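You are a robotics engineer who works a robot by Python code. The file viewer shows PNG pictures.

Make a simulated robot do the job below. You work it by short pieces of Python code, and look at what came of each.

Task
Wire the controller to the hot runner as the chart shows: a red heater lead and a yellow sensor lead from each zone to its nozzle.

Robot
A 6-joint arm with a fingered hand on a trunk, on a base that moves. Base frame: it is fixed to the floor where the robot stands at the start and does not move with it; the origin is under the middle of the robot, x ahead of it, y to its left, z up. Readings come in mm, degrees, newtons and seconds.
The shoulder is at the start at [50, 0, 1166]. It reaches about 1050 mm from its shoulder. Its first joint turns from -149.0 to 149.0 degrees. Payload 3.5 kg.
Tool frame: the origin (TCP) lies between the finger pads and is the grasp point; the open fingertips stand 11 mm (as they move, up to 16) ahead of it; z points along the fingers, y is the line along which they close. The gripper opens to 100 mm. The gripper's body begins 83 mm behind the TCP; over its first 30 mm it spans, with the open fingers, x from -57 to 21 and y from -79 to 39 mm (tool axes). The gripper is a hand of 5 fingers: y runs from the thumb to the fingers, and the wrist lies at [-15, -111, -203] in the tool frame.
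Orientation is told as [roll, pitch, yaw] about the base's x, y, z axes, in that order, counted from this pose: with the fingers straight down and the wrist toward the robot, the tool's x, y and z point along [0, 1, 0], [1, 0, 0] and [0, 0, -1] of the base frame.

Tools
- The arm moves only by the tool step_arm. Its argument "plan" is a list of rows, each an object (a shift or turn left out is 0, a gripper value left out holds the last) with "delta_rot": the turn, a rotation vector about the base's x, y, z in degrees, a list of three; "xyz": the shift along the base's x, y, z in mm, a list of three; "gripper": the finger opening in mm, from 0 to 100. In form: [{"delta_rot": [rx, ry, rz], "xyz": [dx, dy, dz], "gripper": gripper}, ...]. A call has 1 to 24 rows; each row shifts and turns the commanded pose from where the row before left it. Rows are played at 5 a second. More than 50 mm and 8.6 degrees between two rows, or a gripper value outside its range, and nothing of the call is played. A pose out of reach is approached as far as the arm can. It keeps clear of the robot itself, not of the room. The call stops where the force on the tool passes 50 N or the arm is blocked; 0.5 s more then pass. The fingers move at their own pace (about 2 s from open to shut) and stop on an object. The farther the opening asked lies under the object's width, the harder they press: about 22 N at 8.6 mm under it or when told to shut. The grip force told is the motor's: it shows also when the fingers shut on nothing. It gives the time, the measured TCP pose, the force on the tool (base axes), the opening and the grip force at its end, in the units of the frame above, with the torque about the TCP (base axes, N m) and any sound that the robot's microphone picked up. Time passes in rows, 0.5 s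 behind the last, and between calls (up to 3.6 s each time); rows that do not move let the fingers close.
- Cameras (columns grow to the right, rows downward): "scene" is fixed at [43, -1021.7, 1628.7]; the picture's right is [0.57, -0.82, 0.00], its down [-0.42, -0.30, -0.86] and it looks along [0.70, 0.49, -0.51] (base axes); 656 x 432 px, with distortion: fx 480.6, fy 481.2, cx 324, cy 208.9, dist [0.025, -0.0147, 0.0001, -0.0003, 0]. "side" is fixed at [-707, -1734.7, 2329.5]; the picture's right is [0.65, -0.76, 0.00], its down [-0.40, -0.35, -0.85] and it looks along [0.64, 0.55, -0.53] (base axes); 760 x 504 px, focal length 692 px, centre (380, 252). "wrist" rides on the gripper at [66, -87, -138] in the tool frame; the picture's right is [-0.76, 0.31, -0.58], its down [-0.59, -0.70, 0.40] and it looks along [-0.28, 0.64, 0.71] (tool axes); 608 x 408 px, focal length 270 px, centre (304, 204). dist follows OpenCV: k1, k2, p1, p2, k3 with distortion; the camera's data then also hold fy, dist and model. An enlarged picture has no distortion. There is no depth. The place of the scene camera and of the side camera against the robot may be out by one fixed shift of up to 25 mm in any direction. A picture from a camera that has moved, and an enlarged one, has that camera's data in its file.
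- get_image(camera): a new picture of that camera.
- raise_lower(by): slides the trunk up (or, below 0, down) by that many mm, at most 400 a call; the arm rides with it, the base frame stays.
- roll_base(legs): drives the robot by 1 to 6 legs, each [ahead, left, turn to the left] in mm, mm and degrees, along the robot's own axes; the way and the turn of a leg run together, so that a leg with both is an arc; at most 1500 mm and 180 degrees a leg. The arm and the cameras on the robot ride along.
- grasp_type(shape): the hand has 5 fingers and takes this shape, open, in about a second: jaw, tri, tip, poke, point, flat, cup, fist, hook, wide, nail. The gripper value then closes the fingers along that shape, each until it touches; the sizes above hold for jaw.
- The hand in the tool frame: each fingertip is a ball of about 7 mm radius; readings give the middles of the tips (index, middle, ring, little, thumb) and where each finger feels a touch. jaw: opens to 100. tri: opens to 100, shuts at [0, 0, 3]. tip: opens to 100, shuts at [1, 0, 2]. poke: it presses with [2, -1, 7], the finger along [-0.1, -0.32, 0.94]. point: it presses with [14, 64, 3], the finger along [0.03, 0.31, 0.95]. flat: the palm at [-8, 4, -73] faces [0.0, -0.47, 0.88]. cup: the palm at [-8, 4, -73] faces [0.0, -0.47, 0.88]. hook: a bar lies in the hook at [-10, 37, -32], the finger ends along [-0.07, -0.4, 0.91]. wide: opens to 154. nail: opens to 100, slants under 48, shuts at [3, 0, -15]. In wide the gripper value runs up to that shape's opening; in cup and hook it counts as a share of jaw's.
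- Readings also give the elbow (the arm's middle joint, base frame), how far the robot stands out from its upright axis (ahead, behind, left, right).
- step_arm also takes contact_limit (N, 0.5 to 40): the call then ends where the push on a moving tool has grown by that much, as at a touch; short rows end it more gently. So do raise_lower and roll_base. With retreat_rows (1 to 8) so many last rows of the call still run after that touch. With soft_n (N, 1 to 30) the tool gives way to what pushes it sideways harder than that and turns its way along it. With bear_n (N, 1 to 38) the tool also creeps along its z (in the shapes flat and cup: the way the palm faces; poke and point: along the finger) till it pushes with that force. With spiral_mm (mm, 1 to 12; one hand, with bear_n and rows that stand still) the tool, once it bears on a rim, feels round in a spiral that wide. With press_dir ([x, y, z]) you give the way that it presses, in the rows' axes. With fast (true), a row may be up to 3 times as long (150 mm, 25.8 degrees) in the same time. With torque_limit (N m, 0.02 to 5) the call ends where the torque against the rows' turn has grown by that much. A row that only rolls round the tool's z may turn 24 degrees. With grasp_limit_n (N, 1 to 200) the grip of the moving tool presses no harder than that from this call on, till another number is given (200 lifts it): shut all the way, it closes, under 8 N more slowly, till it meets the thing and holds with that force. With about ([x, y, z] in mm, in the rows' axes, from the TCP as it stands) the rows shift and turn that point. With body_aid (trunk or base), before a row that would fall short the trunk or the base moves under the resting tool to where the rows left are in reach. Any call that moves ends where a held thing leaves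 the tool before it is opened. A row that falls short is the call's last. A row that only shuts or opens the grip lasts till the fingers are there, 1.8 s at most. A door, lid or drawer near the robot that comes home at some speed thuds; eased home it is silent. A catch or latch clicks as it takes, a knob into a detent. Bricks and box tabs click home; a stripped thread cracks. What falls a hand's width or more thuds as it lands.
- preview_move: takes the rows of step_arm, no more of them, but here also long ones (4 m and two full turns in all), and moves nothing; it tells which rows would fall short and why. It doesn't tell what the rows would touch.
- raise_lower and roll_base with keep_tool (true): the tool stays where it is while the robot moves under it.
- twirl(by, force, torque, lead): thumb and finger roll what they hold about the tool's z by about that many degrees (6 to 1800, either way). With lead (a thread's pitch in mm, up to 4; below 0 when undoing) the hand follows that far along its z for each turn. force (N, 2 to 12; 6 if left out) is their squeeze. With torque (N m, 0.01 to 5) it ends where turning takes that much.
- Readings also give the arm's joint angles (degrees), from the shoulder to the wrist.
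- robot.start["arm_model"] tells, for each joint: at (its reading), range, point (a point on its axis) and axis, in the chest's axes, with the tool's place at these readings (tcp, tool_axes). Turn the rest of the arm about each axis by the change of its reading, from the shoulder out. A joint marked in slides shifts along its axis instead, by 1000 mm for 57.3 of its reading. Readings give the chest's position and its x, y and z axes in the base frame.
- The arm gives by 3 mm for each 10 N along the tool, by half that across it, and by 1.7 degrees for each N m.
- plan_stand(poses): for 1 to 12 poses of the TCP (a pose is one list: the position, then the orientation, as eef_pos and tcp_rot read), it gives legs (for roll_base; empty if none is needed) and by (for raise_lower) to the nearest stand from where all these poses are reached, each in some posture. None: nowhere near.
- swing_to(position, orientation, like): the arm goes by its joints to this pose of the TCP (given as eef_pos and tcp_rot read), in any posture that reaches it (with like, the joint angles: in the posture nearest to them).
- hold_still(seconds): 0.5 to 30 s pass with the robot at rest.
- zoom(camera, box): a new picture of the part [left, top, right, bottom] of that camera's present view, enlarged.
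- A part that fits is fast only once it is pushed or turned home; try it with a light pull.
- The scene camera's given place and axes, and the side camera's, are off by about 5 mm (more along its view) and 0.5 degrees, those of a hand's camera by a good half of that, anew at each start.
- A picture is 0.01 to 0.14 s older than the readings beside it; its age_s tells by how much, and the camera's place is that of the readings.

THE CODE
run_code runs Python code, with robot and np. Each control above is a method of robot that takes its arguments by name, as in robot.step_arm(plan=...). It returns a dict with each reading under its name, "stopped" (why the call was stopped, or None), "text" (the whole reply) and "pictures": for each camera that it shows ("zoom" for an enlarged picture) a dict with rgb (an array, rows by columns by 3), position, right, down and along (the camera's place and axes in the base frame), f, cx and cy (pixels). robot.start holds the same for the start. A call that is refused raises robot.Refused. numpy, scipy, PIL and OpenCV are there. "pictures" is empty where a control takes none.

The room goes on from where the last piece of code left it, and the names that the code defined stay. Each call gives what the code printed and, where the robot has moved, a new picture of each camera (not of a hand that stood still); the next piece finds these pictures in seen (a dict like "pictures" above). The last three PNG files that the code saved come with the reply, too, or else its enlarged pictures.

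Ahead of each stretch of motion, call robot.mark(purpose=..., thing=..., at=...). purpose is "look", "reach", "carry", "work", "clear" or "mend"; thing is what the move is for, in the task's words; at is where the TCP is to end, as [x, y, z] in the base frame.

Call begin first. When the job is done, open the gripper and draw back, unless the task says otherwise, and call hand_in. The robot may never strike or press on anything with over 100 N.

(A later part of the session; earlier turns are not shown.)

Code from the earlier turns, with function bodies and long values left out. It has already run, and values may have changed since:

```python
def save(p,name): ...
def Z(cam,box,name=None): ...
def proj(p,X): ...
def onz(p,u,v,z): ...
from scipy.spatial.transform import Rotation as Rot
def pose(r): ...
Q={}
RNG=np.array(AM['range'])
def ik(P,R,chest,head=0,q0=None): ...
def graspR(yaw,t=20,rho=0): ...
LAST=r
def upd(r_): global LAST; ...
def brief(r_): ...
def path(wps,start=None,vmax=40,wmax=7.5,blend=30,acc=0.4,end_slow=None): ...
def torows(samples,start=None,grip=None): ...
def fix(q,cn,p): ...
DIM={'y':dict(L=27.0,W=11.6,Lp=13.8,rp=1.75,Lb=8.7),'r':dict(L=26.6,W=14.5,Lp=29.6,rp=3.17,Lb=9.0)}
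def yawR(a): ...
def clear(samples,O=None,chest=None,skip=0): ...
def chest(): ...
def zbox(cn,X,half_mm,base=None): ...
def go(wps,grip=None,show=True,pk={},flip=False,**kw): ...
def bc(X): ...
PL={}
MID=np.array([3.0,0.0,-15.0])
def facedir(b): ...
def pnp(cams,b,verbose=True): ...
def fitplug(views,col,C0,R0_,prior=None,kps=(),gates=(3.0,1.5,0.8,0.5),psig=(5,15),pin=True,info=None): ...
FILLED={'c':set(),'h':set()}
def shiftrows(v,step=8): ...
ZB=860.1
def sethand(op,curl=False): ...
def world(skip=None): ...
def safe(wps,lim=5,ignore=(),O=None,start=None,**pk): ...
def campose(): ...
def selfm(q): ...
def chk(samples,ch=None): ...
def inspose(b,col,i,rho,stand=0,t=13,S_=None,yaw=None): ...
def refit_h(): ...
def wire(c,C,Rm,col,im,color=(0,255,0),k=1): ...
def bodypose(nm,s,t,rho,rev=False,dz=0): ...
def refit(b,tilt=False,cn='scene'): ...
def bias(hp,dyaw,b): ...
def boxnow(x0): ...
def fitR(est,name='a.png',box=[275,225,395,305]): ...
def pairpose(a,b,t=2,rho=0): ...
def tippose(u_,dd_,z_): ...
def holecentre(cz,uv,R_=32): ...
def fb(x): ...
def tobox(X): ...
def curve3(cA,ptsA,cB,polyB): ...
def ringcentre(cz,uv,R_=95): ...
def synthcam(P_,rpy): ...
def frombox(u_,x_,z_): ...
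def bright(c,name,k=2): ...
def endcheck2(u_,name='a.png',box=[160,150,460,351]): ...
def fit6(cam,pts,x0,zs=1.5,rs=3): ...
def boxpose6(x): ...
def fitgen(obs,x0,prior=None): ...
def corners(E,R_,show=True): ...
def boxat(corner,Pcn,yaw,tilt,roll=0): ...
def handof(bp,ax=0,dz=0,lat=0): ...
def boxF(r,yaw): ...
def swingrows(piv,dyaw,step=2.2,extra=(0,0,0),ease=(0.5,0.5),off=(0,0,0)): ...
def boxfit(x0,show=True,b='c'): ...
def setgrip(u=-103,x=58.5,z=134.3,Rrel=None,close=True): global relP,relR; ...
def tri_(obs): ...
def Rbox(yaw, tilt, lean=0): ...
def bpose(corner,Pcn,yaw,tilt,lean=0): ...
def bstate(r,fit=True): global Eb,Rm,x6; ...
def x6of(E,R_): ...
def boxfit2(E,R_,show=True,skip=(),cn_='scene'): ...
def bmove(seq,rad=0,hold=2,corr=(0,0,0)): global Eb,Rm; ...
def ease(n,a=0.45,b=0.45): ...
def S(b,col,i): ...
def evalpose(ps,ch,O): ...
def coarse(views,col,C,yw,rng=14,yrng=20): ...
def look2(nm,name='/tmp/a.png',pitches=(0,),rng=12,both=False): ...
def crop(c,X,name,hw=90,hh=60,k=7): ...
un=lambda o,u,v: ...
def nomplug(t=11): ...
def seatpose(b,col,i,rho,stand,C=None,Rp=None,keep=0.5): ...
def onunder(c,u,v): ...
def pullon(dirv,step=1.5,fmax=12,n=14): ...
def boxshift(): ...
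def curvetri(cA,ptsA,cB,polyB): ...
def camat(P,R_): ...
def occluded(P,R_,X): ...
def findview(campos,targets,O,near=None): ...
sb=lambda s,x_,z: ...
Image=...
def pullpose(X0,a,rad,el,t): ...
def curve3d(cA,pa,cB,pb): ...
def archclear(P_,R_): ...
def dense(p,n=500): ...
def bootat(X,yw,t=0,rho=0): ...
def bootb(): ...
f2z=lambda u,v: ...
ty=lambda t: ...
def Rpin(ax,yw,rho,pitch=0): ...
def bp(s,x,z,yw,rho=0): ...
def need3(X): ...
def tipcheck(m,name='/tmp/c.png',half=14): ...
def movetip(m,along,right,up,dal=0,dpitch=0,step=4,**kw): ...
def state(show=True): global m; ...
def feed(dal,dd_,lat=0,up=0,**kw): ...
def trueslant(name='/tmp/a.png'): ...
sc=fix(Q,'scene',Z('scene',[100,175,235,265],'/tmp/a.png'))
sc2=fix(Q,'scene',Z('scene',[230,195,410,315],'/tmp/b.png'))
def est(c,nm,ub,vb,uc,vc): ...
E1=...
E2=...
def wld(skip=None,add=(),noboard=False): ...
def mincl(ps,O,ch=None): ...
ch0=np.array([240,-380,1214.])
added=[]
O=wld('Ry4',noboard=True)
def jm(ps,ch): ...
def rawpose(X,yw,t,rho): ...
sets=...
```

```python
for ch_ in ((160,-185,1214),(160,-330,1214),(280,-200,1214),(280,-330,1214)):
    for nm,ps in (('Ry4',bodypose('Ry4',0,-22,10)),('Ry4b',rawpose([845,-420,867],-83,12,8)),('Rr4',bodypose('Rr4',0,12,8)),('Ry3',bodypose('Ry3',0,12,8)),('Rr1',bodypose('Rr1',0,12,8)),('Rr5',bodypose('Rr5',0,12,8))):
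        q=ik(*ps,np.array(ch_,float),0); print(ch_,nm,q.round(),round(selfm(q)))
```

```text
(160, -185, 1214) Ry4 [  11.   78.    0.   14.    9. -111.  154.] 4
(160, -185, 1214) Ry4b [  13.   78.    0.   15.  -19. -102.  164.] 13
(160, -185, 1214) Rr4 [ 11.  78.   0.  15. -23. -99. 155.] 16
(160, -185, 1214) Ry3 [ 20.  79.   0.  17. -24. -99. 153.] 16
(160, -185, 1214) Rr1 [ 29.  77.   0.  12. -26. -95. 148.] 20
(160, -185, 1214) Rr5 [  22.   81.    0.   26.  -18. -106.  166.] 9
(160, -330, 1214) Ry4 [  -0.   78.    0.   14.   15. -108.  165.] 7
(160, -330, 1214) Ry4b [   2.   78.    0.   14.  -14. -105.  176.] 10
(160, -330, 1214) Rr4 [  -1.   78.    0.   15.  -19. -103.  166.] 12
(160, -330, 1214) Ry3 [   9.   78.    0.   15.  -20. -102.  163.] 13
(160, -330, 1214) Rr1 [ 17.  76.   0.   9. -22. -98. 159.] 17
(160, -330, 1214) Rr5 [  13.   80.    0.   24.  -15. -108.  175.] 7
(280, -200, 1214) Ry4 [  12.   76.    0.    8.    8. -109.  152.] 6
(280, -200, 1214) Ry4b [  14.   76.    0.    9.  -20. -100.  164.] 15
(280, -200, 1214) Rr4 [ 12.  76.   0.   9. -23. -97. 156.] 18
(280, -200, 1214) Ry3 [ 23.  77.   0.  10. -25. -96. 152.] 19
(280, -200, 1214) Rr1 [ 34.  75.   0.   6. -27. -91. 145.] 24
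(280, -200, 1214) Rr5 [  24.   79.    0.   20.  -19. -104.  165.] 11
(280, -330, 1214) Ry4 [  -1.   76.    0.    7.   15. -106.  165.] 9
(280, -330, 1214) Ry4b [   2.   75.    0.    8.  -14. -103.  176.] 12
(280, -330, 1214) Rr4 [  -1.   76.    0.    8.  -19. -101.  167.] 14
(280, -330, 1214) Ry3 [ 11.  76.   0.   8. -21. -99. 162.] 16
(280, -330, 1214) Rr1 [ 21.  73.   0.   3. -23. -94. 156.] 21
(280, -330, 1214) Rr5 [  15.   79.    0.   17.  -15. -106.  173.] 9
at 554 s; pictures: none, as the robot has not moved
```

```python
sets['Ry4']=[bodypose('Ry4',0,-22,10),rawpose([845,-420,867],-78,12,8)]; sets['Rr4']=[bodypose('Rr4',0,12,8)]
sets['hA']=[inspose('h','y',0,35,s_) for s_ in (0,45)]; sets['hE']=[inspose('h','y',4,0,s_,30) for s_ in (10,45)]
sets['mid']=[rawpose([770,-120,1030],45,8,0),rawpose([800,-330,1030],20,12,0)]
print(list(sets))
for z in (1214,1290):
  for x in (90,120,150):
    for y in (-250,-290,-330):
        print((x,y,z),[jm(v,(x,y,z)) for v in sets.values()])
print(LAST['text'][-700:])
```

```text
['Ly3', 'Ly2', 'Lr2', 'Lr1', 'Ly1', 'mid', 'hA', 'hD', 'hDr', 'Ry4', 'Rr4', 'Z4y', 'Z2r', 'Ly4', 'hE']
(90, -250, 1214) [25, 21, 32, 7, 30, 19, 15, 13, 15, 4, 1, 31, 30, 35, 23]
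(90, -290, 1214) [30, 26, 36, 11, 31, 24, 16, 13, 16, 3, 2, 35, 27, 35, 25]
(90, -330, 1214) [35, 32, 36, 17, 32, 27, 16, 14, 16, 0, 2, 38, 25, 35, 26]
(120, -250, 1214) [17, 14, 24, 0, 29, 11, 23, 21, 23, 4, 9, 23, 22, 34, 31]
(120, -290, 1214) [22, 19, 29, 4, 30, 16, 24, 22, 24, 3, 9, 27, 25, 34, 33]
(120, -330, 1214) [28, 25, 34, 10, 31, 18, 24, 22, 24, 0, 6, 32, 24, 35, 34]
(150, -250, 1214) [9, 7, 17, -8, 29, 3, 32, 29, 32, 5, 11, 15, 14, 33, 38]
(150, -290, 1214) [15, 12, 22, -3, 30, 8, 33, 30, 33, 3, 8, 19, 17, 34, 37]
(150, -330, 1214) [21, 19, 27, 2, 31, 10, 33, 31, 33, 0, 5, 25, 21, 34, 37]
(90, -250, 1290) [27, 27, 29, 11, 24, 21, 11, 8, 11, 0, -3, 32, 32, 29, 17]
(90, -290, 1290) [29, 28, 29, 15, 25, 25, 12, 9, 12, 0, -3, 33, 33, 29, 19]
(90, -330, 1290) [30, 28, 30, 21, 24, 28, 12, 9, 13, 0, -2, 32, 30, 29, 20]
(120, -250, 1290) [20, 22, 27, 3, 23, 13, 19, 16, 20, 5, 4, 29, 24, 28, 25]
(120, -290, 1290) [25, 27, 28, 8, 24, 17, 20, 17, 21, 2, 5, 32, 27, 28, 27]
(120, -330, 1290) [29, 27, 29, 13, 26, 20, 20, 17, 21, 0, 4, 31, 30, 29, 28]
(150, -250, 1290) [12, 15, 25, -4, 22, 5, 28, 24, 28, 5, 9, 21, 15, 27, 31]
(150, -290, 1290) [17, 21, 27, 1, 24, 10, 28, 25, 29, 2, 7, 26, 19, 27, 31]
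(150, -330, 1290) [23, 26, 28, 6, 25, 11, 28, 26, 29, 0, 4, 29, 23, 28, 31]
t: 554.5
eef_pos: [781.7, -219.6, 1016.5]
tcp_rot: [10.0, 8.1, -89.5]
force: [-0.2, -1.1, 1.0]
moment: [0.01, 0.0, 0.01]
grip_width: 24.4
grasp_force: 0.1
shape: nail
fingertips: [[3.0, 20.1, -14.1], [-8.6, -11.8, -31.5], [-22.7, -16.5, -41.1], [-33.2, -15.9, -49.6], [1.4, -20.1, -15.0]]
joint angles: [-5.4, 91.4, 0.0, 2.7, -29.7, -85.8, 99.8]
elbow: [631.8, -145.9, 1225.4]
joints allow a turn about the tool's z of: [60.0, -20.0]
trunk travel left (down, up): [-709.0, 1.0]
robot x, y, heading: [157.7, -188.5, -0.2]
stands out: [680.0, 347.0, 310.0, 310.0]
chest position: [156.4, -186.0, 1213.5]
chest axes: [[1.0, -0.0002, 0.0007], [0.0002, 1.0, -0.0007], [-0.0007, 0.0007, 1.0]]
at 554 s; pictures: none, as the robot has not moved
```

```python
robot.mark(purpose='reach',thing='loosened yellow sensor plug at nozzle E',at=[float(x) for x in S('h','y',4)-facedir('h')*22])
r=upd(robot.roll_base(legs=[[-36,-104,0]])); brief(r); print(chest())
(xh,err),n=refit('h'); print(xh,err,n,Q['hx'],Q['hy'],Q['ha'])
sethand(24); O=wld(); O.pop('hy4'); O.pop('hy4b')
for t in (15,22,30,38):
    print(t,[(rho,mincl([inspose('h','y',4,rho,s_,t) for s_ in (5,12,25,45)],O)) for rho in (-8,0,8,16)])
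p=zbox('scene',S('h','y',4)-facedir('h')*30+[0,0,20],45); save(p,'/tmp/a.png')
```

```text
stopped: None | t: 555.8 | eef_pos: [747.0, -319.4, 1015.9] | tcp_rot: [10.0, 8.0, -89.4] | force: [-0.5, 0.1, 0.0] | moment: [-0.02, 0.03, -0.02] | grip_width: 24.4 | grasp_force: 0.0 | fingertips: [[3.0, 20.1, -14.1], [-8.6, -11.8, -31.5], [-22.7, -16.5, -41.1], [-33.4, -14.5, -49.4], [1.4, -20.1, -15.0]] | joint angles: [-5.4, 91.4, 0.0, 2.7, -29.7, -85.8, 99.8]
(array([ 121.3, -287.3, 1215.1]), np.float64(0.051566187638906434))
[ 978.5 -379.2  -78.3] 0.2500903805649273 8 978.2689359394312 -379.3415993036978 -78.3415730609461
15 [(-8, (-2.5, 'hr4', 11)), (0, (2.3, 'hr4', 11)), (8, (5.4, 'hr4', 11)), (16, (2.1, 'hr4', 2))]
22 [(-8, (-0.2, 'hr4b', 11)), (0, (5.3, 'hr4b', 11)), (8, (7.8, 'hr4b', 11)), (16, (4.6, 'hr4b', 2))]
30 [(-8, (4.2, 'hr4b', 11)), (0, (9.1, 'hr4b', 11)), (8, (11.8, 'hr4b', 11)), (16, (9.3, 'hr4b', 2))]
38 [(-8, (11.2, 'hr4b', 11)), (0, (13.5, 'h', 3)), (8, (13.5, 'h', 3)), (16, (11.7, 'Ry5', 10))]
at 556 s; pictures: scene, wrist, side, a.png
```

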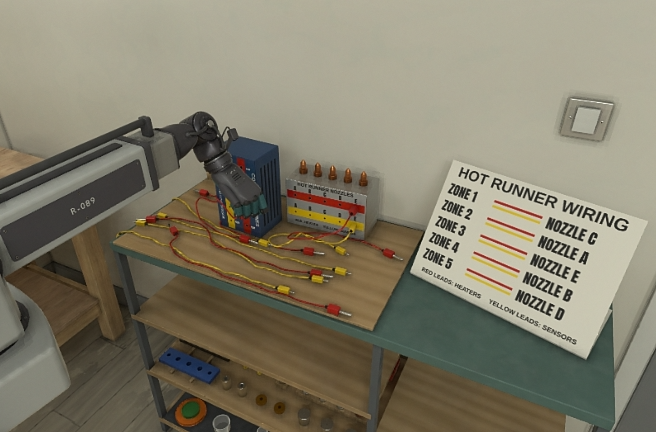

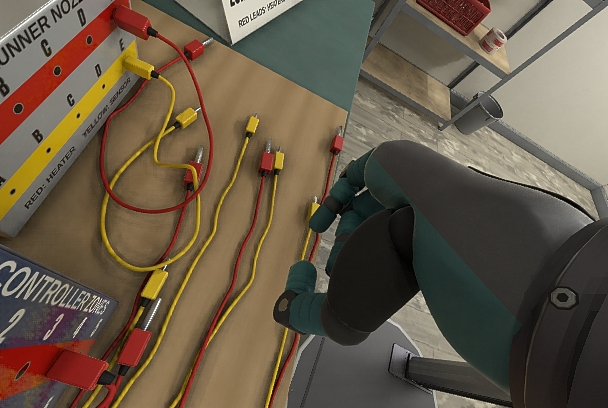

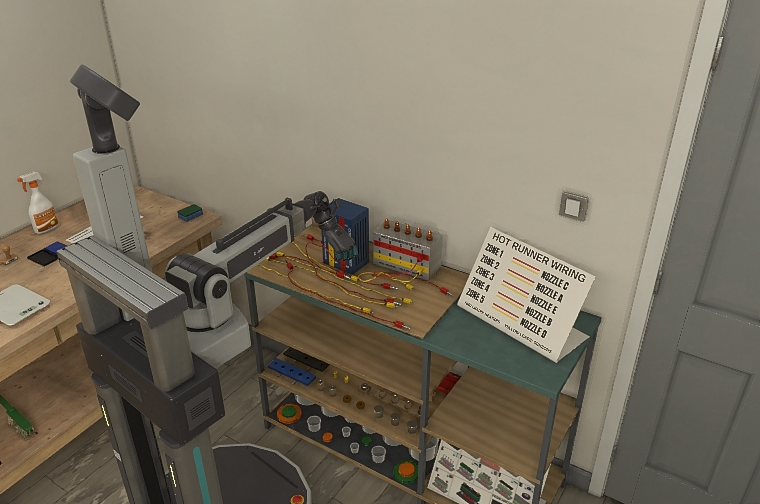

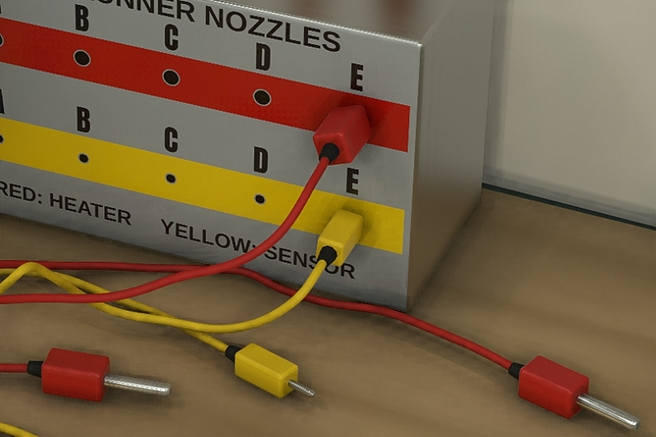

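```python
dh=facedir('h'); UH=yawR(Q['ha'])[:,0]
G=inspose('h','y',4,7,7,28); Hov=(G[0]-dh*22+[0,0,26],G[1])
W=[(Hov[0]-dh*45+[0,0,60],G[1]),Hov]; safe(W,blend=25)
r=go(W,grip=21,pk=dict(blend=25))
def seatedfit(b,col,i,out0=(0,4),name='/tmp/a.png',socks=None):
    w0=robot.get_image(camera='wrist')['pictures']['wrist']; c0=fix(Q,'wrist',w0); ks=[]
    for cc in 'yr':
        for j in range(5):
            X=S(b,cc,j); zz=(X-c0['position'])@c0['along']; u,v=proj(c0,X)
            if zz>45 and 12<u<330 and 12<v<396 and ((cc,j) not in FILLED[b]): ks.append((cc,j))
    sock=S(b,col,i)
    if len(ks)>=2:
        Tf,obs=pnp({k:fix(Q,'wrist',zbox('wrist',S(b,*k),12,w0)) for k in ks},b); sock=Tf(sock)
    dd=facedir(b); c=fix(Q,'wrist',zbox('wrist',sock-dd*16,24,w0)); res=[]; L2=DIM[col]['L']/2
    for o_ in out0:
        for ro in (-30,0,30):
            R0p=yawR(Q[b+'a']+90)@Rot.from_euler('x',ro,degrees=True).as_matrix(); inf={}
            pr=lambda C_,Rq:list(np.cross(sock-C_,Rq[:,0])/0.25)+list(np.cross(dd,Rq[:,0])/0.06)
            C2,Rp,n=fitplug([c],col,sock-dd*(L2+o_),R0p,prior=pr,psig=(6,25),info=inf,gates=(2.5,1.5,0.8,0.5),pin=False); res.append((inf['cost']-0.3*n[0][0],C2,Rp,n,inf))
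    _,C2,Rp,n,inf=min(res,key=lambda t:t[0]); A=Rp[:,0]; U=yawR(Q[b+'a'])[:,0]
    print('gap',round((sock-C2)@dd-L2,1),'slant right,up',np.degrees([A@U,A[2]]).round(1),'roll',round(np.degrees(np.arcsin(Rp[2,1])),1),n,round(inf['cost'],1))
    im=Image.fromarray(np.asarray(c['rgb'])); wire(c,C2,Rp,col,im); im.save(name); return C2,Rp,sock
C2,Rp,sock=seatedfit('h','y',4)
```

```text
rows 10 [] {}
stopped: None | t: 558.3 | eef_pos: [955.2, -476.5, 917.7] | tcp_rot: [27.7, 7.0, -78.4] | force: [-0.5, 0.3, 0.3] | moment: [0.0, -0.01, 0.02] | grip_width: 20.9 | grasp_force: 0.0 | fingertips: [[2.8, 17.8, -14.2], [-9.2, -10.6, -33.4], [-22.7, -16.5, -41.1], [-33.4, -15.2, -49.2], [3.1, -17.7, -15.4]] | joint angles: [10.4, 80.6, 0.0, 11.5, -26.3, -49.0, 90.8] | joints allow a turn about the tool's z of: [90.0, -40.0]
shift [1.13, 1.52, -0.44, -0.03, 0.01, 0.02] {('y', 2): (0.87, [-0.2, 0.1]), ('y', 3): (0.69, [0.1, -0.2]), ('r', 2): (0.55, [0.1, -0.1]), ('r', 3): (0.49, [0.0, 0.1])}
gap 0.5 slant right,up [-1.8  4.5] roll 40.7 [(527, 0)] 45.4
at 558 s; pictures: scene, wrist, side, a.png
```

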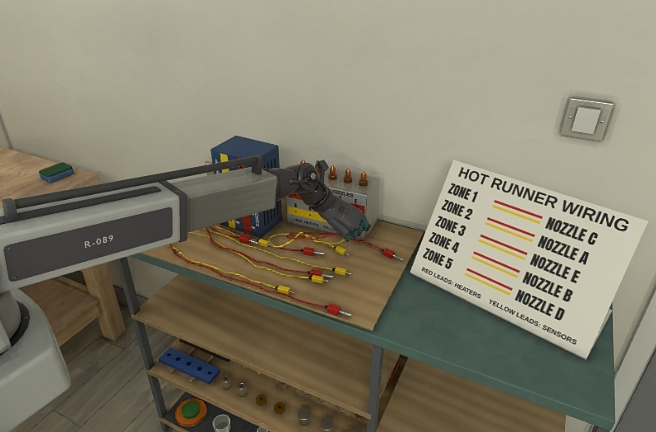

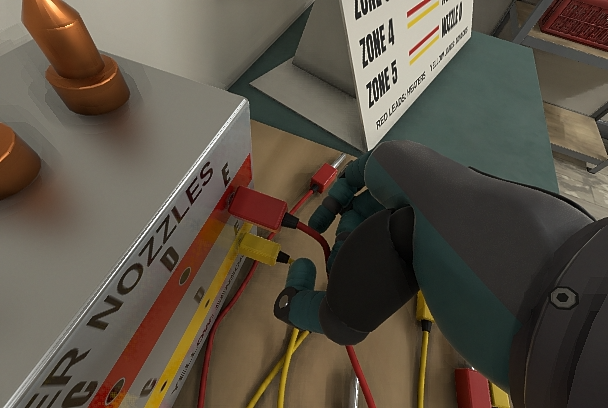

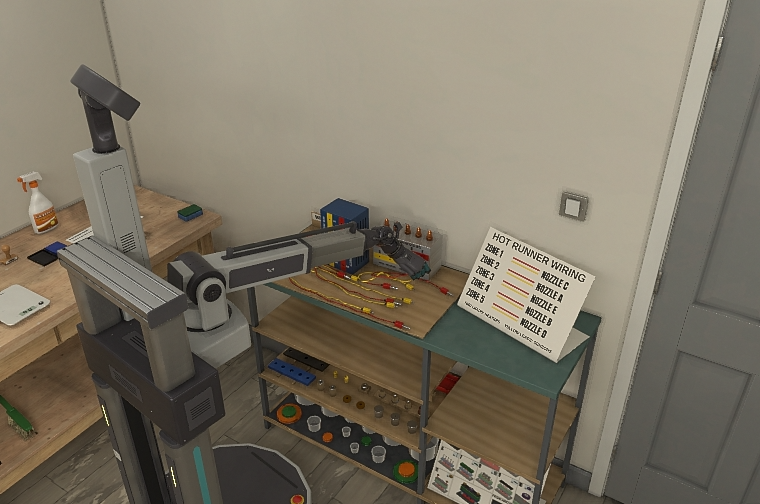

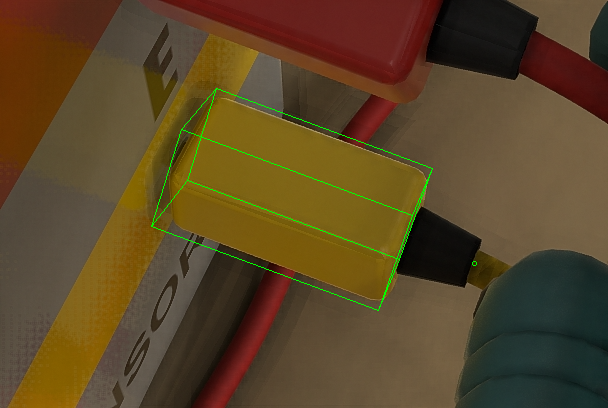

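```python
G=inspose('h','y',4,7,6.5,28,S_=sock+[0,0,-0.8])
Pc,Rc,_,_=campose(); sm=path([(G[0]-dh*9+[0,0,6],G[1]),G],start=(Pc,Rc),vmax=9,blend=5); r=upd(robot.step_arm(plan=torows(sm,start=(Pc,Rc)),contact_limit=5)); brief(r)
Pc,Rc,_,_=campose(); print((Rc.T@(Pc-G[0])).round(1))
p=Z('wrist',[210,170,390,300],'/tmp/a.png')
```

```text
stopped: None | t: 560.9 | eef_pos: [981.5, -466.2, 887.4] | tcp_rot: [28.2, 7.2, -78.3] | force: [-0.5, 0.2, 0.3] | moment: [-0.04, 0.0, 0.01] | grip_width: 20.9 | grasp_force: 0.1 | fingertips: [[2.8, 17.8, -14.2], [-8.6, -11.7, -33.1], [-22.7, -16.5, -41.1], [-33.4, -15.2, -49.2], [3.1, -17.7, -15.4]] | touch: [None, [-9.1, 2.5, -25.6], None, None, None] | joint angles: [9.3, 78.5, 0.0, 13.0, -27.5, -47.2, 93.5] | joints allow a turn about the tool's z of: [70.0, -40.0]
[ 0.9 -0.1  1.4]
at 561 s; pictures: scene, wrist, side, a.png
```

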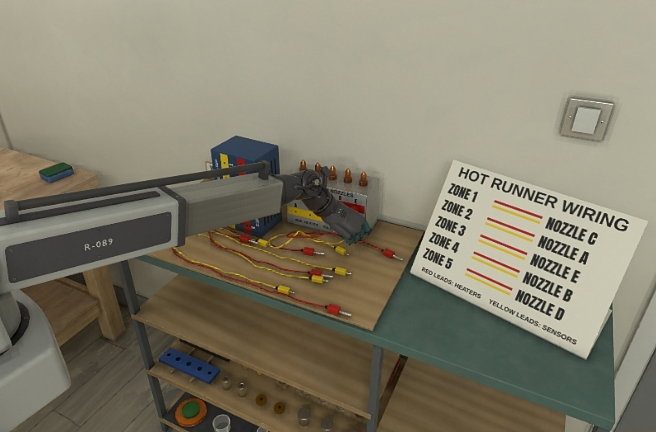

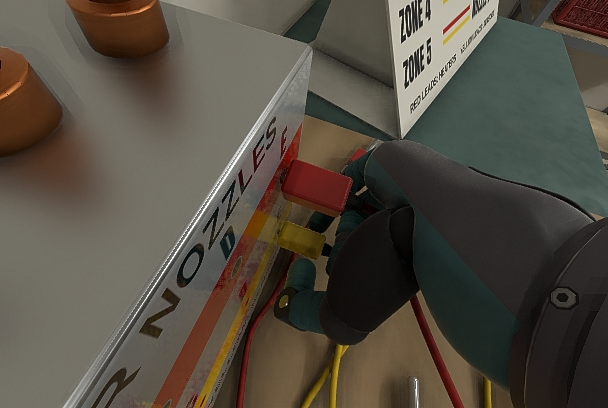

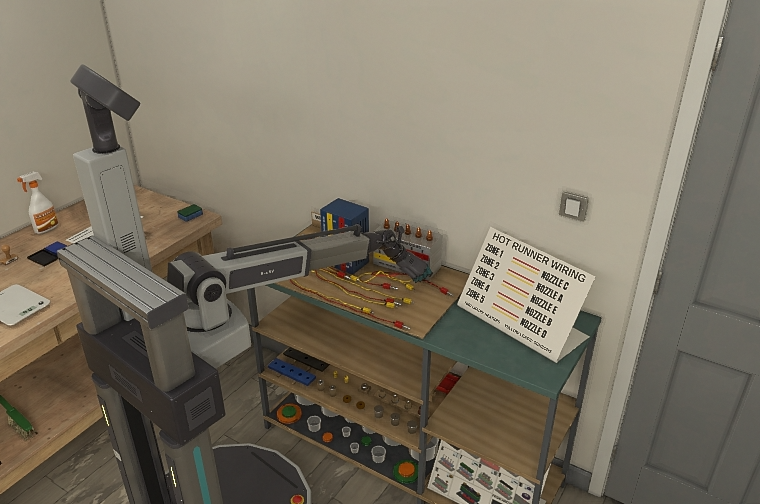

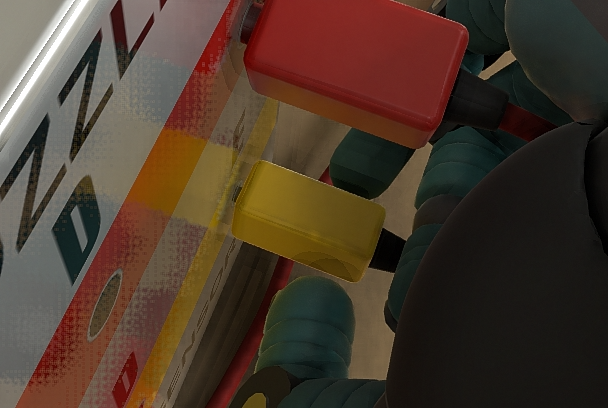

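```python
robot.mark(purpose='work',thing='yellow sensor plug at nozzle E',at=[float(x) for x in pose(LAST)[0]+dh*3])
r=upd(robot.step_arm(plan=[{'gripper':0}],grasp_limit_n=18)); print(r['force'],r['grip_width'],r.get('touch'),r.get('heard'))
P00=np.array(r['eef_pos'])
for k in range(6):
    r=upd(robot.step_arm(plan=shiftrows(dh*2,2))); F=np.array(r['force']); print(round((np.array(r['eef_pos'])-P00)@dh,1),F,r.get('heard'),r['stopped'])
    if r.get('heard') or -F@dh>14.5 or r['stopped']: break
p=Z('wrist',[210,170,390,300],'/tmp/a.png')
```

```text
[0.0, -1.3, 0.3] 6.4 [[4.3, 6.3, -15.6], None, None, None, [2.7, -6.8, -14.2]] None
-0.5 [-2.8 -1.1 -0.2] None None
0.0 [-6.4 -4.   0.3] None None
1.9 [-8.1 -3.4 -0.7] None None
2.4 [-10.4  -4.8  -1.3] None None
2.7 [-12.2  -1.4  -0.3] None None
2.7 [-15.7  -4.    0.5] None None
at 566 s; pictures: scene, wrist, side, a.png
```

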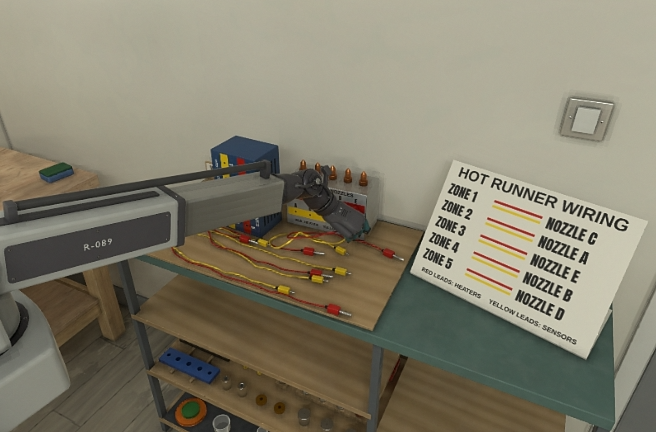

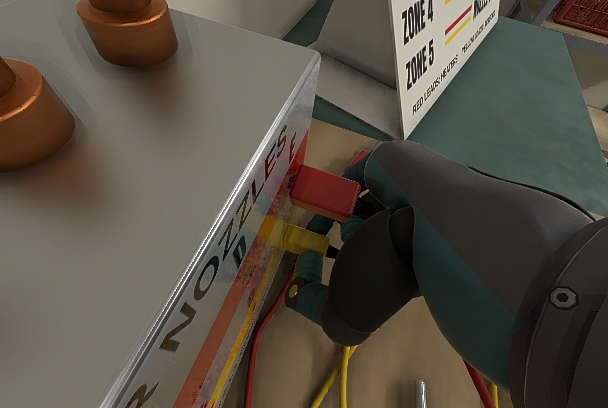

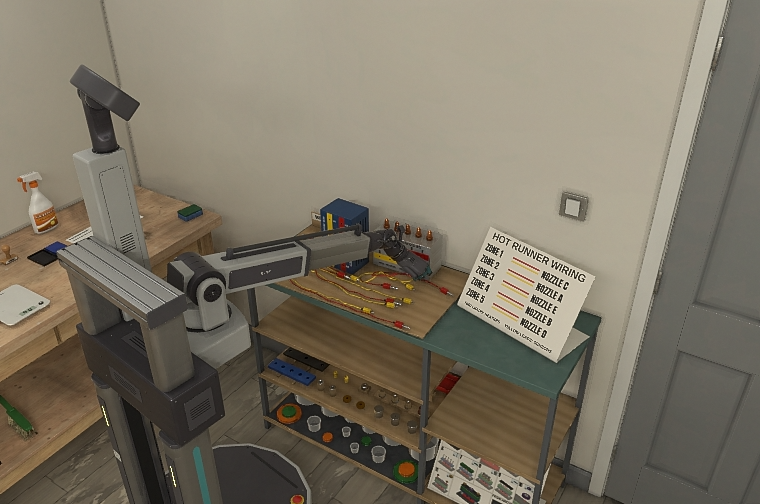

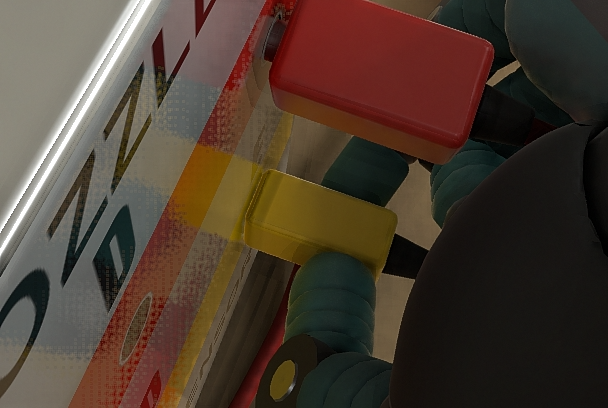

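```python
r=upd(robot.step_arm(plan=shiftrows(-dh*11,6))); print(round((np.array(r['eef_pos'])-P00)@dh,1),r['force'],r.get('heard'))
for k in range(4):
    r=upd(robot.step_arm(plan=shiftrows(-dh*2,2))); F=np.array(r['force']); print(round((np.array(r['eef_pos'])-P00)@dh,1),F,r.get('heard'),r['stopped'])
    if r.get('heard') or F@dh>4.5 or r['stopped']: break
p=Z('wrist',[210,170,390,300],'/tmp/a.png')
```

```text
1.4 [4.3, -2.7, 1.7] None
-1.1 [ 8.3 -0.3  0.7] None None
at 567 s; pictures: scene, wrist, side, a.png
```

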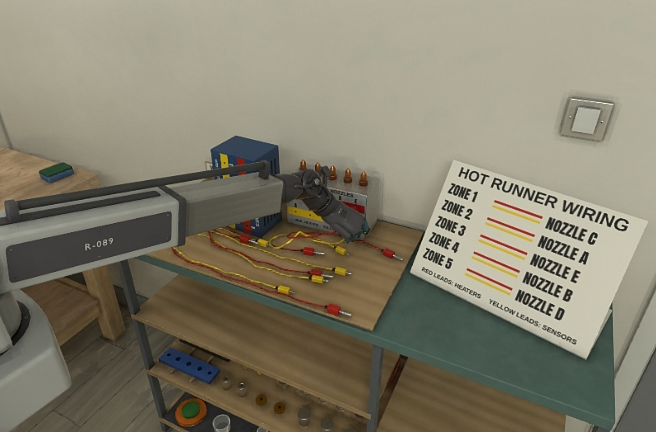

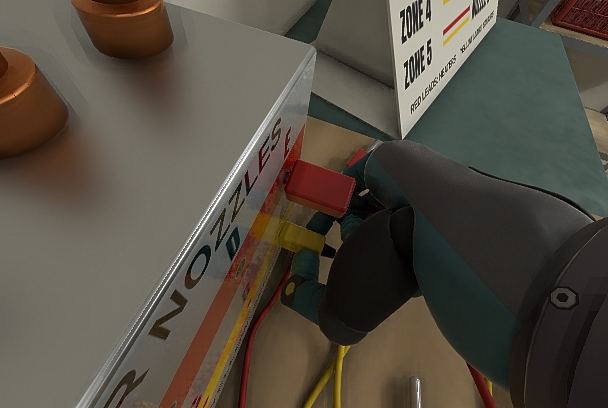

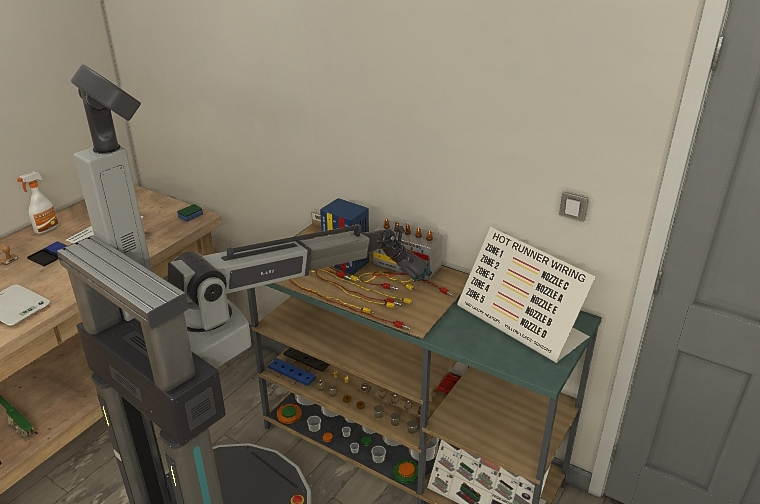

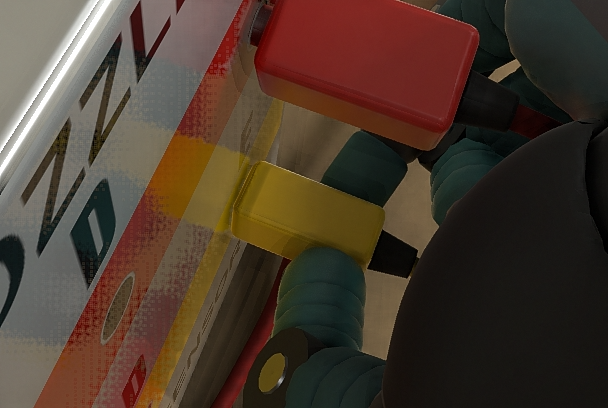

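```python
r=upd(robot.step_arm(plan=[{'xyz':[float(x) for x in dh*4]},{'gripper':25}])); print(r['force'])
sockR=sock+S('h','r',4)-S('h','y',4); G=inspose('h','r',4,5,5,22,S_=sockR); sethand(25)
Pc,Rc,_,_=campose(); W=[(Pc-dh*26+[0,0,12],Rc),(G[0]-dh*24+[0,0,10],G[1]),(G[0]-dh*6+[0,0,4],G[1]),G]
sm=path(W,start=(Pc,Rc),vmax=16,blend=7); print(chk(sm),clear(sm[1:],wld()))
robot.mark(purpose='work',thing='red heater plug at nozzle E',at=[float(x) for x in G[0]])
r=upd(robot.step_arm(plan=torows(sm,start=(Pc,Rc)))); brief(r)
Pc,Rc,_,_=campose(); print((Rc.T@(Pc-G[0])).round(1))
p=Z('wrist',[210,170,390,300],'/tmp/a.png')
```

```text
[-0.2, 1.0, 0.6]
[] {'h': (12.0, 7, 3), 'board': (39.9, 0, 10), 'Ry5': (30.7, 0, 10), 'Ry5p': (31.9, 0, 10), 'hy4': (5.9, 0, 3), 'hy4b': (7.3, 0, 3), 'hr4': (2.4, 7, 5), 'hr4b': (0.9, 7, 5)}
stopped: None | t: 571.0 | eef_pos: [977.7, -468.3, 944.3] | tcp_rot: [22.3, 5.2, -78.2] | force: [-6.9, -1.0, 1.1] | moment: [0.01, -0.12, -0.03] | grip_width: 24.9 | grasp_force: 0.0 | fingertips: [[2.5, 20.3, -14.1], [-8.5, -13.5, -34.4], [-23.7, -17.3, -40.7], [-33.5, -15.6, -49.0], [3.5, -20.9, -14.9]] | joint angles: [8.5, 83.6, 0.0, 13.2, -28.3, -56.4, 88.3] | joints allow a turn about the tool's z of: [60.0, -50.0]
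[-2.1  0.1 -0.7]
at 571 s; pictures: scene, wrist, side, a.png
```

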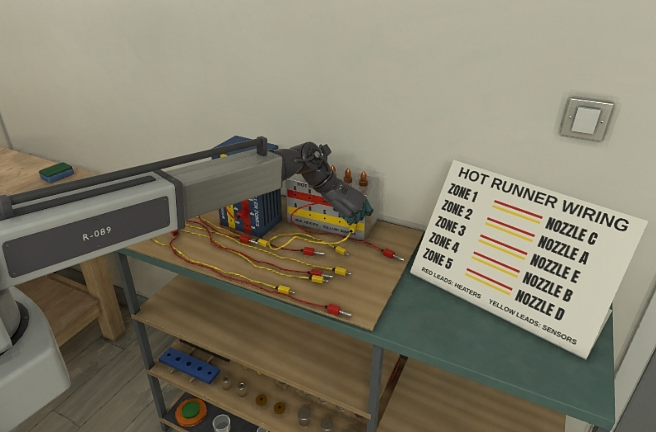

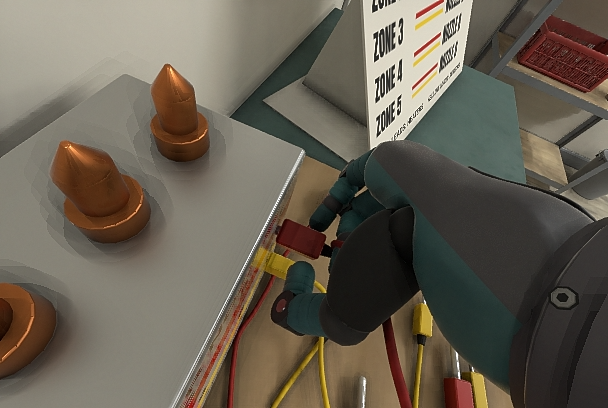

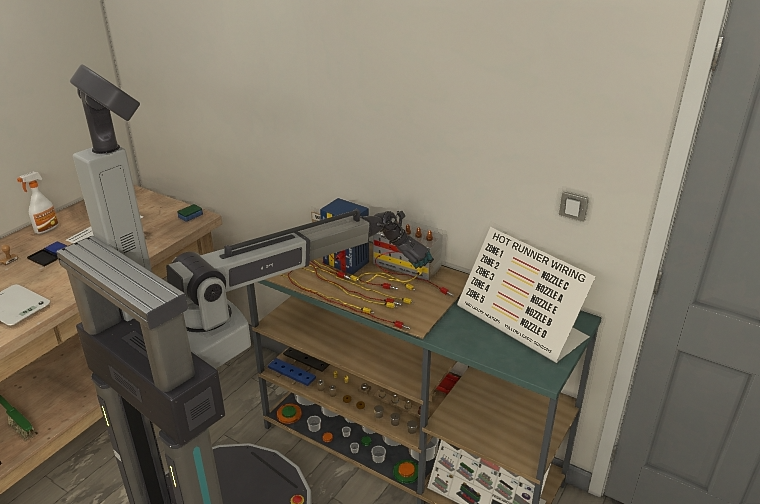

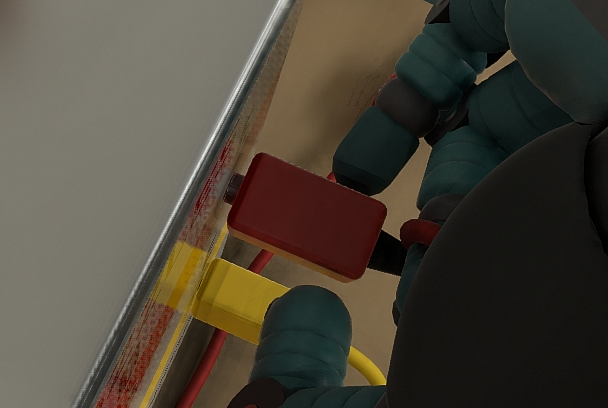

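```python
r=upd(robot.step_arm(plan=[{'xyz':[float(x) for x in -dh*2.5+[0,0,-1]]},{'gripper':0}],grasp_limit_n=18)); print(r['force'],r['grip_width'],r.get('touch'),r.get('heard'))
p=Z('wrist',[210,170,390,300],'/tmp/b.png')
P00=np.array(r['eef_pos'])
for k in range(8):
    r=upd(robot.step_arm(plan=shiftrows(dh*2,2))); F=np.array(r['force']); print(round((np.array(r['eef_pos'])-P00)@dh,1),F,r.get('heard'),r['stopped'])
    if -F@dh>15.5 or r['stopped']: break
p=Z('wrist',[210,170,390,300],'/tmp/a.png')
```

```text
[-5.4, -2.4, -0.3] 12.1 [[7.1, 8.6, -14.1], None, None, None, [3.8, -8.9, -17.9]] None
0.8 [-6.5 -2.7  0.2] None None
2.8 [-9.9 -2.1  0.3] None None
4.8 [-12.2  -2.7  -0.2] None None
5.4 [-14.5  -2.2   0.3] None None
6.1 [-18.8  -3.6   0.1] None None
at 576 s; pictures: scene, wrist, side, b.png, a.png
```

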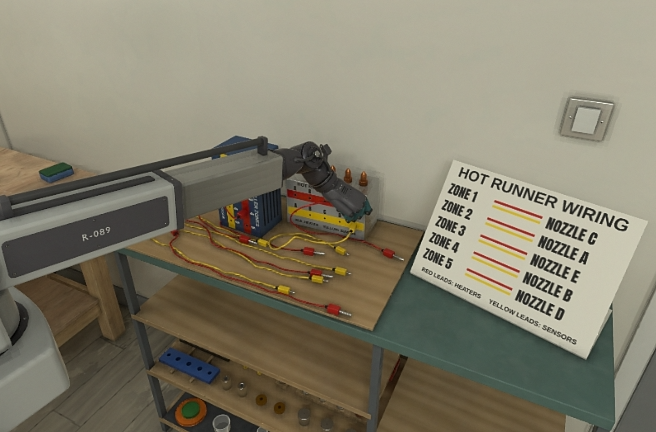

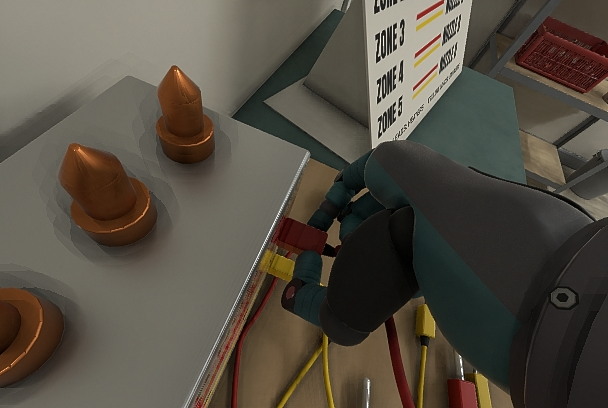

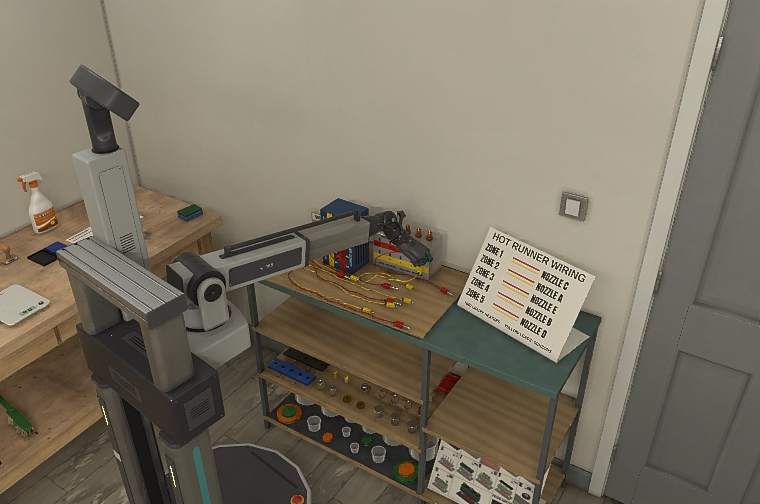

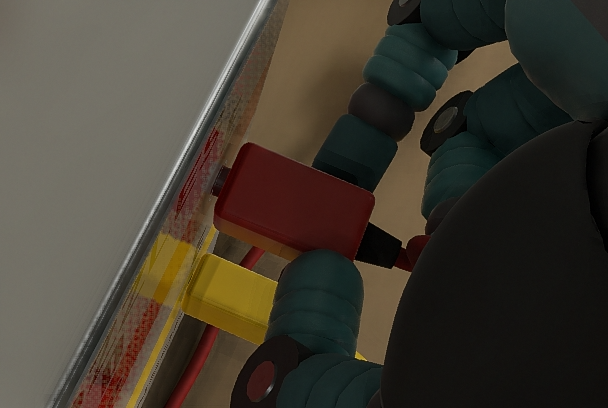

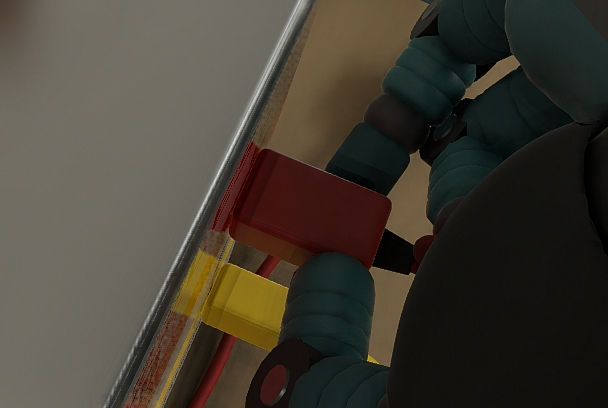

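```python
robot.mark(purpose='clear',thing='red heater plug at nozzle E',at=[float(x) for x in pose(LAST)[0]-dh*60+UH*35+[0,0,40]])
r=upd(robot.step_arm(plan=[{'xyz':[float(x) for x in -dh*8]},{'gripper':42}])); print(r['force'])
r=upd(robot.step_arm(plan=shiftrows(-dh*30,10)+shiftrows(-dh*12+UH*30+[0,0,-4],10),contact_limit=5)); brief(r)
p=Z('wrist',[190,170,460,350],'/tmp/a.png'); p=zbox('scene',S('h','r',4)-dh*60,70); save(p,'/tmp/b.png')
```

```text
[-0.8, -1.3, 5.0]
stopped: None | t: 580.3 | eef_pos: [943.3, -503.6, 938.2] | tcp_rot: [21.9, 4.9, -78.3] | force: [0.3, 0.3, 0.5] | moment: [-0.01, 0.01, -0.01] | grip_width: 42.1 | grasp_force: 0.1 | fingertips: [[1.4, 28.3, -13.9], [-8.1, -12.6, -32.3], [-23.6, -15.8, -40.9], [-32.4, -15.6, -48.5], [1.1, -29.1, -12.8]] | joint angles: [11.9, 82.9, 0.0, 11.8, -27.1, -54.5, 85.0] | joints allow a turn about the tool's z of: [80.0, -50.0]
at 580 s; pictures: scene, wrist, side, a.png, b.png
```

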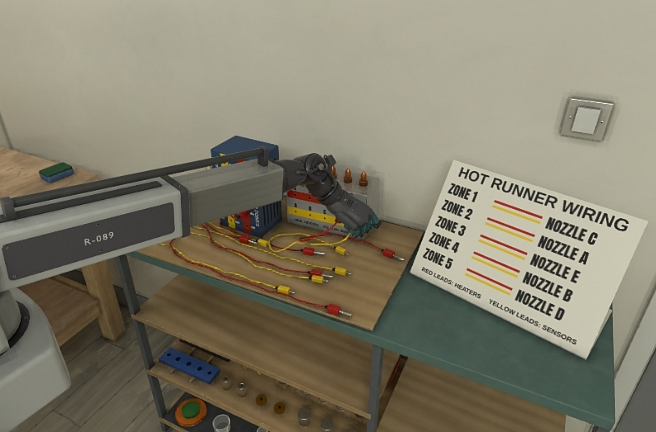

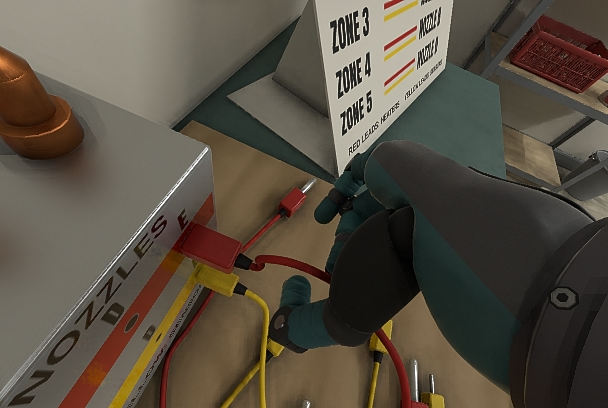

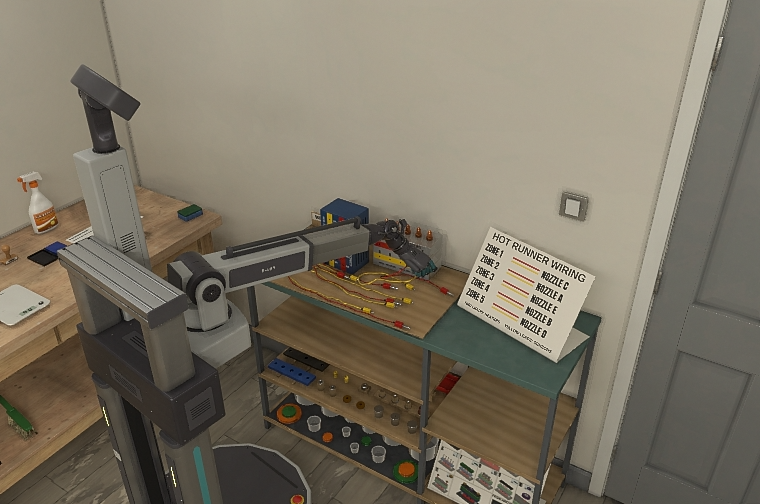

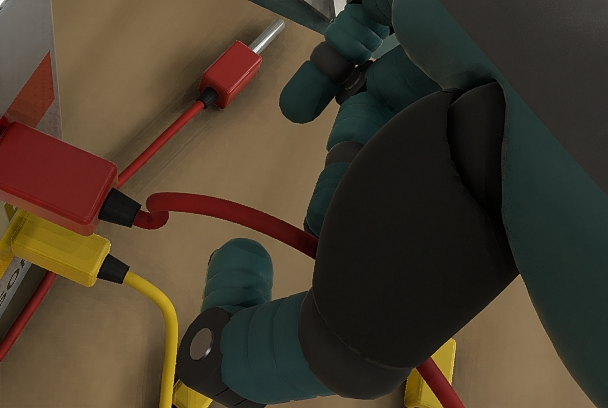

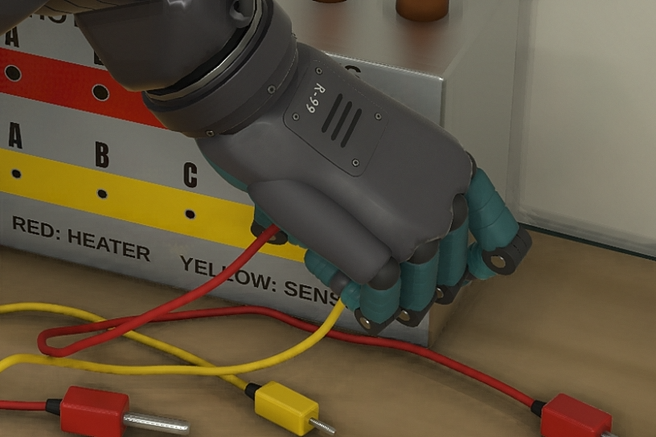

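```python
r=upd(robot.step_arm(plan=shiftrows(-UH*24+[0,0,14]-dh*4,9)+shiftrows(-UH*10+[0,0,40]-dh*10,12),contact_limit=5)); brief(r)
p=Z('wrist',[150,170,450,370],'/tmp/a.png'); p=zbox('scene',S('h','r',4)-dh*60,70); save(p,'/tmp/b.png')
```

```text
stopped: None | t: 583.5 | eef_pos: [925.9, -474.8, 990.7] | tcp_rot: [21.9, 4.9, -78.3] | force: [0.0, -0.2, 0.1] | moment: [-0.01, 0.01, 0.02] | grip_width: 41.6 | grasp_force: 0.1 | fingertips: [[1.4, 28.3, -13.9], [-8.1, -12.6, -32.3], [-23.6, -15.8, -40.9], [-32.4, -15.6, -48.5], [1.7, -27.4, -12.7]] | joint angles: [9.7, 87.3, 0.0, 10.1, -27.0, -59.4, 85.1] | joints allow a turn about the tool's z of: [110.0, -210.0]
at 584 s; pictures: scene, wrist, side, a.png, b.png
```

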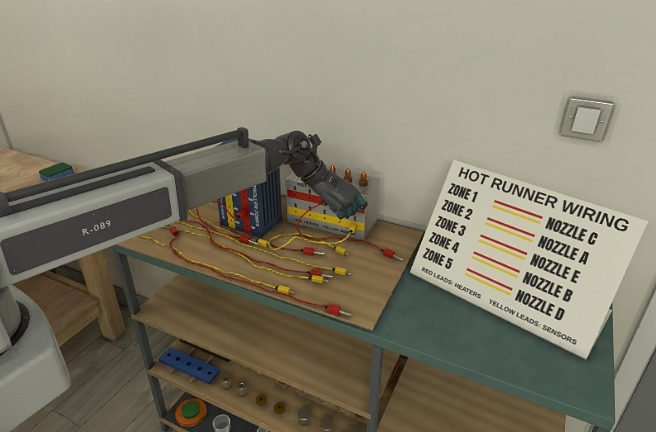

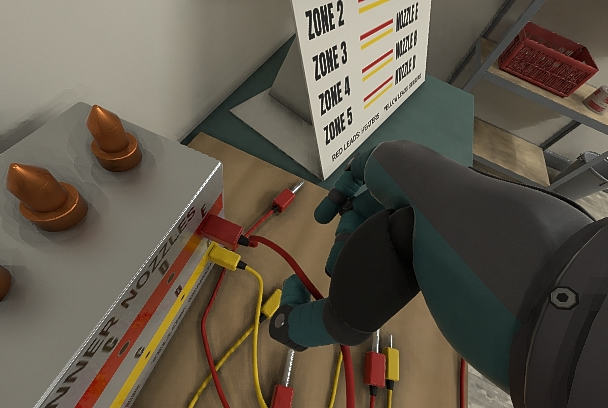

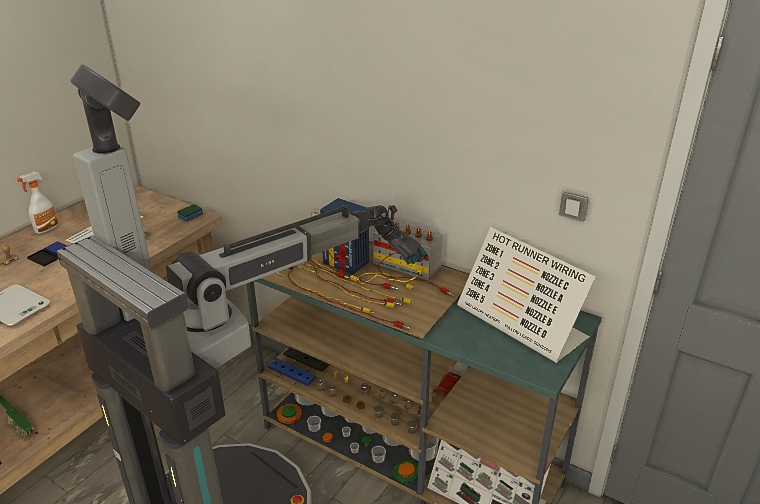

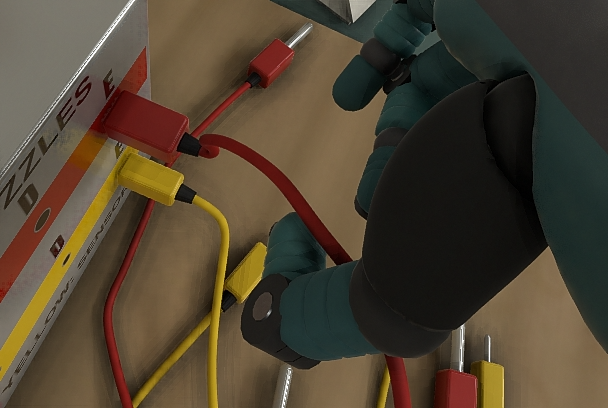

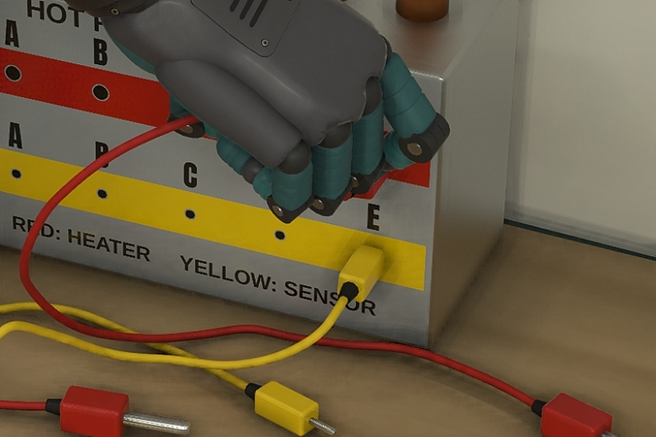

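```python
P0_,R0_=pose(LAST); R1=graspR(11.7,15,42); X=P0_+R0_@MID-UH*28-dh*12+[0,0,18]; sethand(42)
W=[(X-R1@MID,R1)]; safe(W,vmax=20); r=go(W,pk=dict(vmax=20),contact_limit=5)
p=Z('wrist',[150,170,450,370],'/tmp/a.png'); p=zbox('scene',S('h','r',4)-dh*60,70); save(p,'/tmp/b.png')
```

```text
rows 7 [] {}
stopped: None | t: 585.9 | eef_pos: [902.5, -441.5, 1015.8] | tcp_rot: [15.8, 42.2, -78.1] | force: [0.5, 0.3, -0.2] | moment: [0.0, -0.02, -0.02] | grip_width: 41.8 | grasp_force: 0.0 | fingertips: [[1.4, 28.3, -13.9], [-8.1, -12.6, -32.3], [-23.6, -15.8, -40.9], [-32.4, -15.6, -48.5], [1.7, -27.4, -12.7]] | joint angles: [17.4, 91.4, 0.0, 12.9, 9.6, -82.5, 70.2] | joints allow a turn about the tool's z of: [50.0, -130.0]
at 586 s; pictures: scene, wrist, side, a.png, b.png
```

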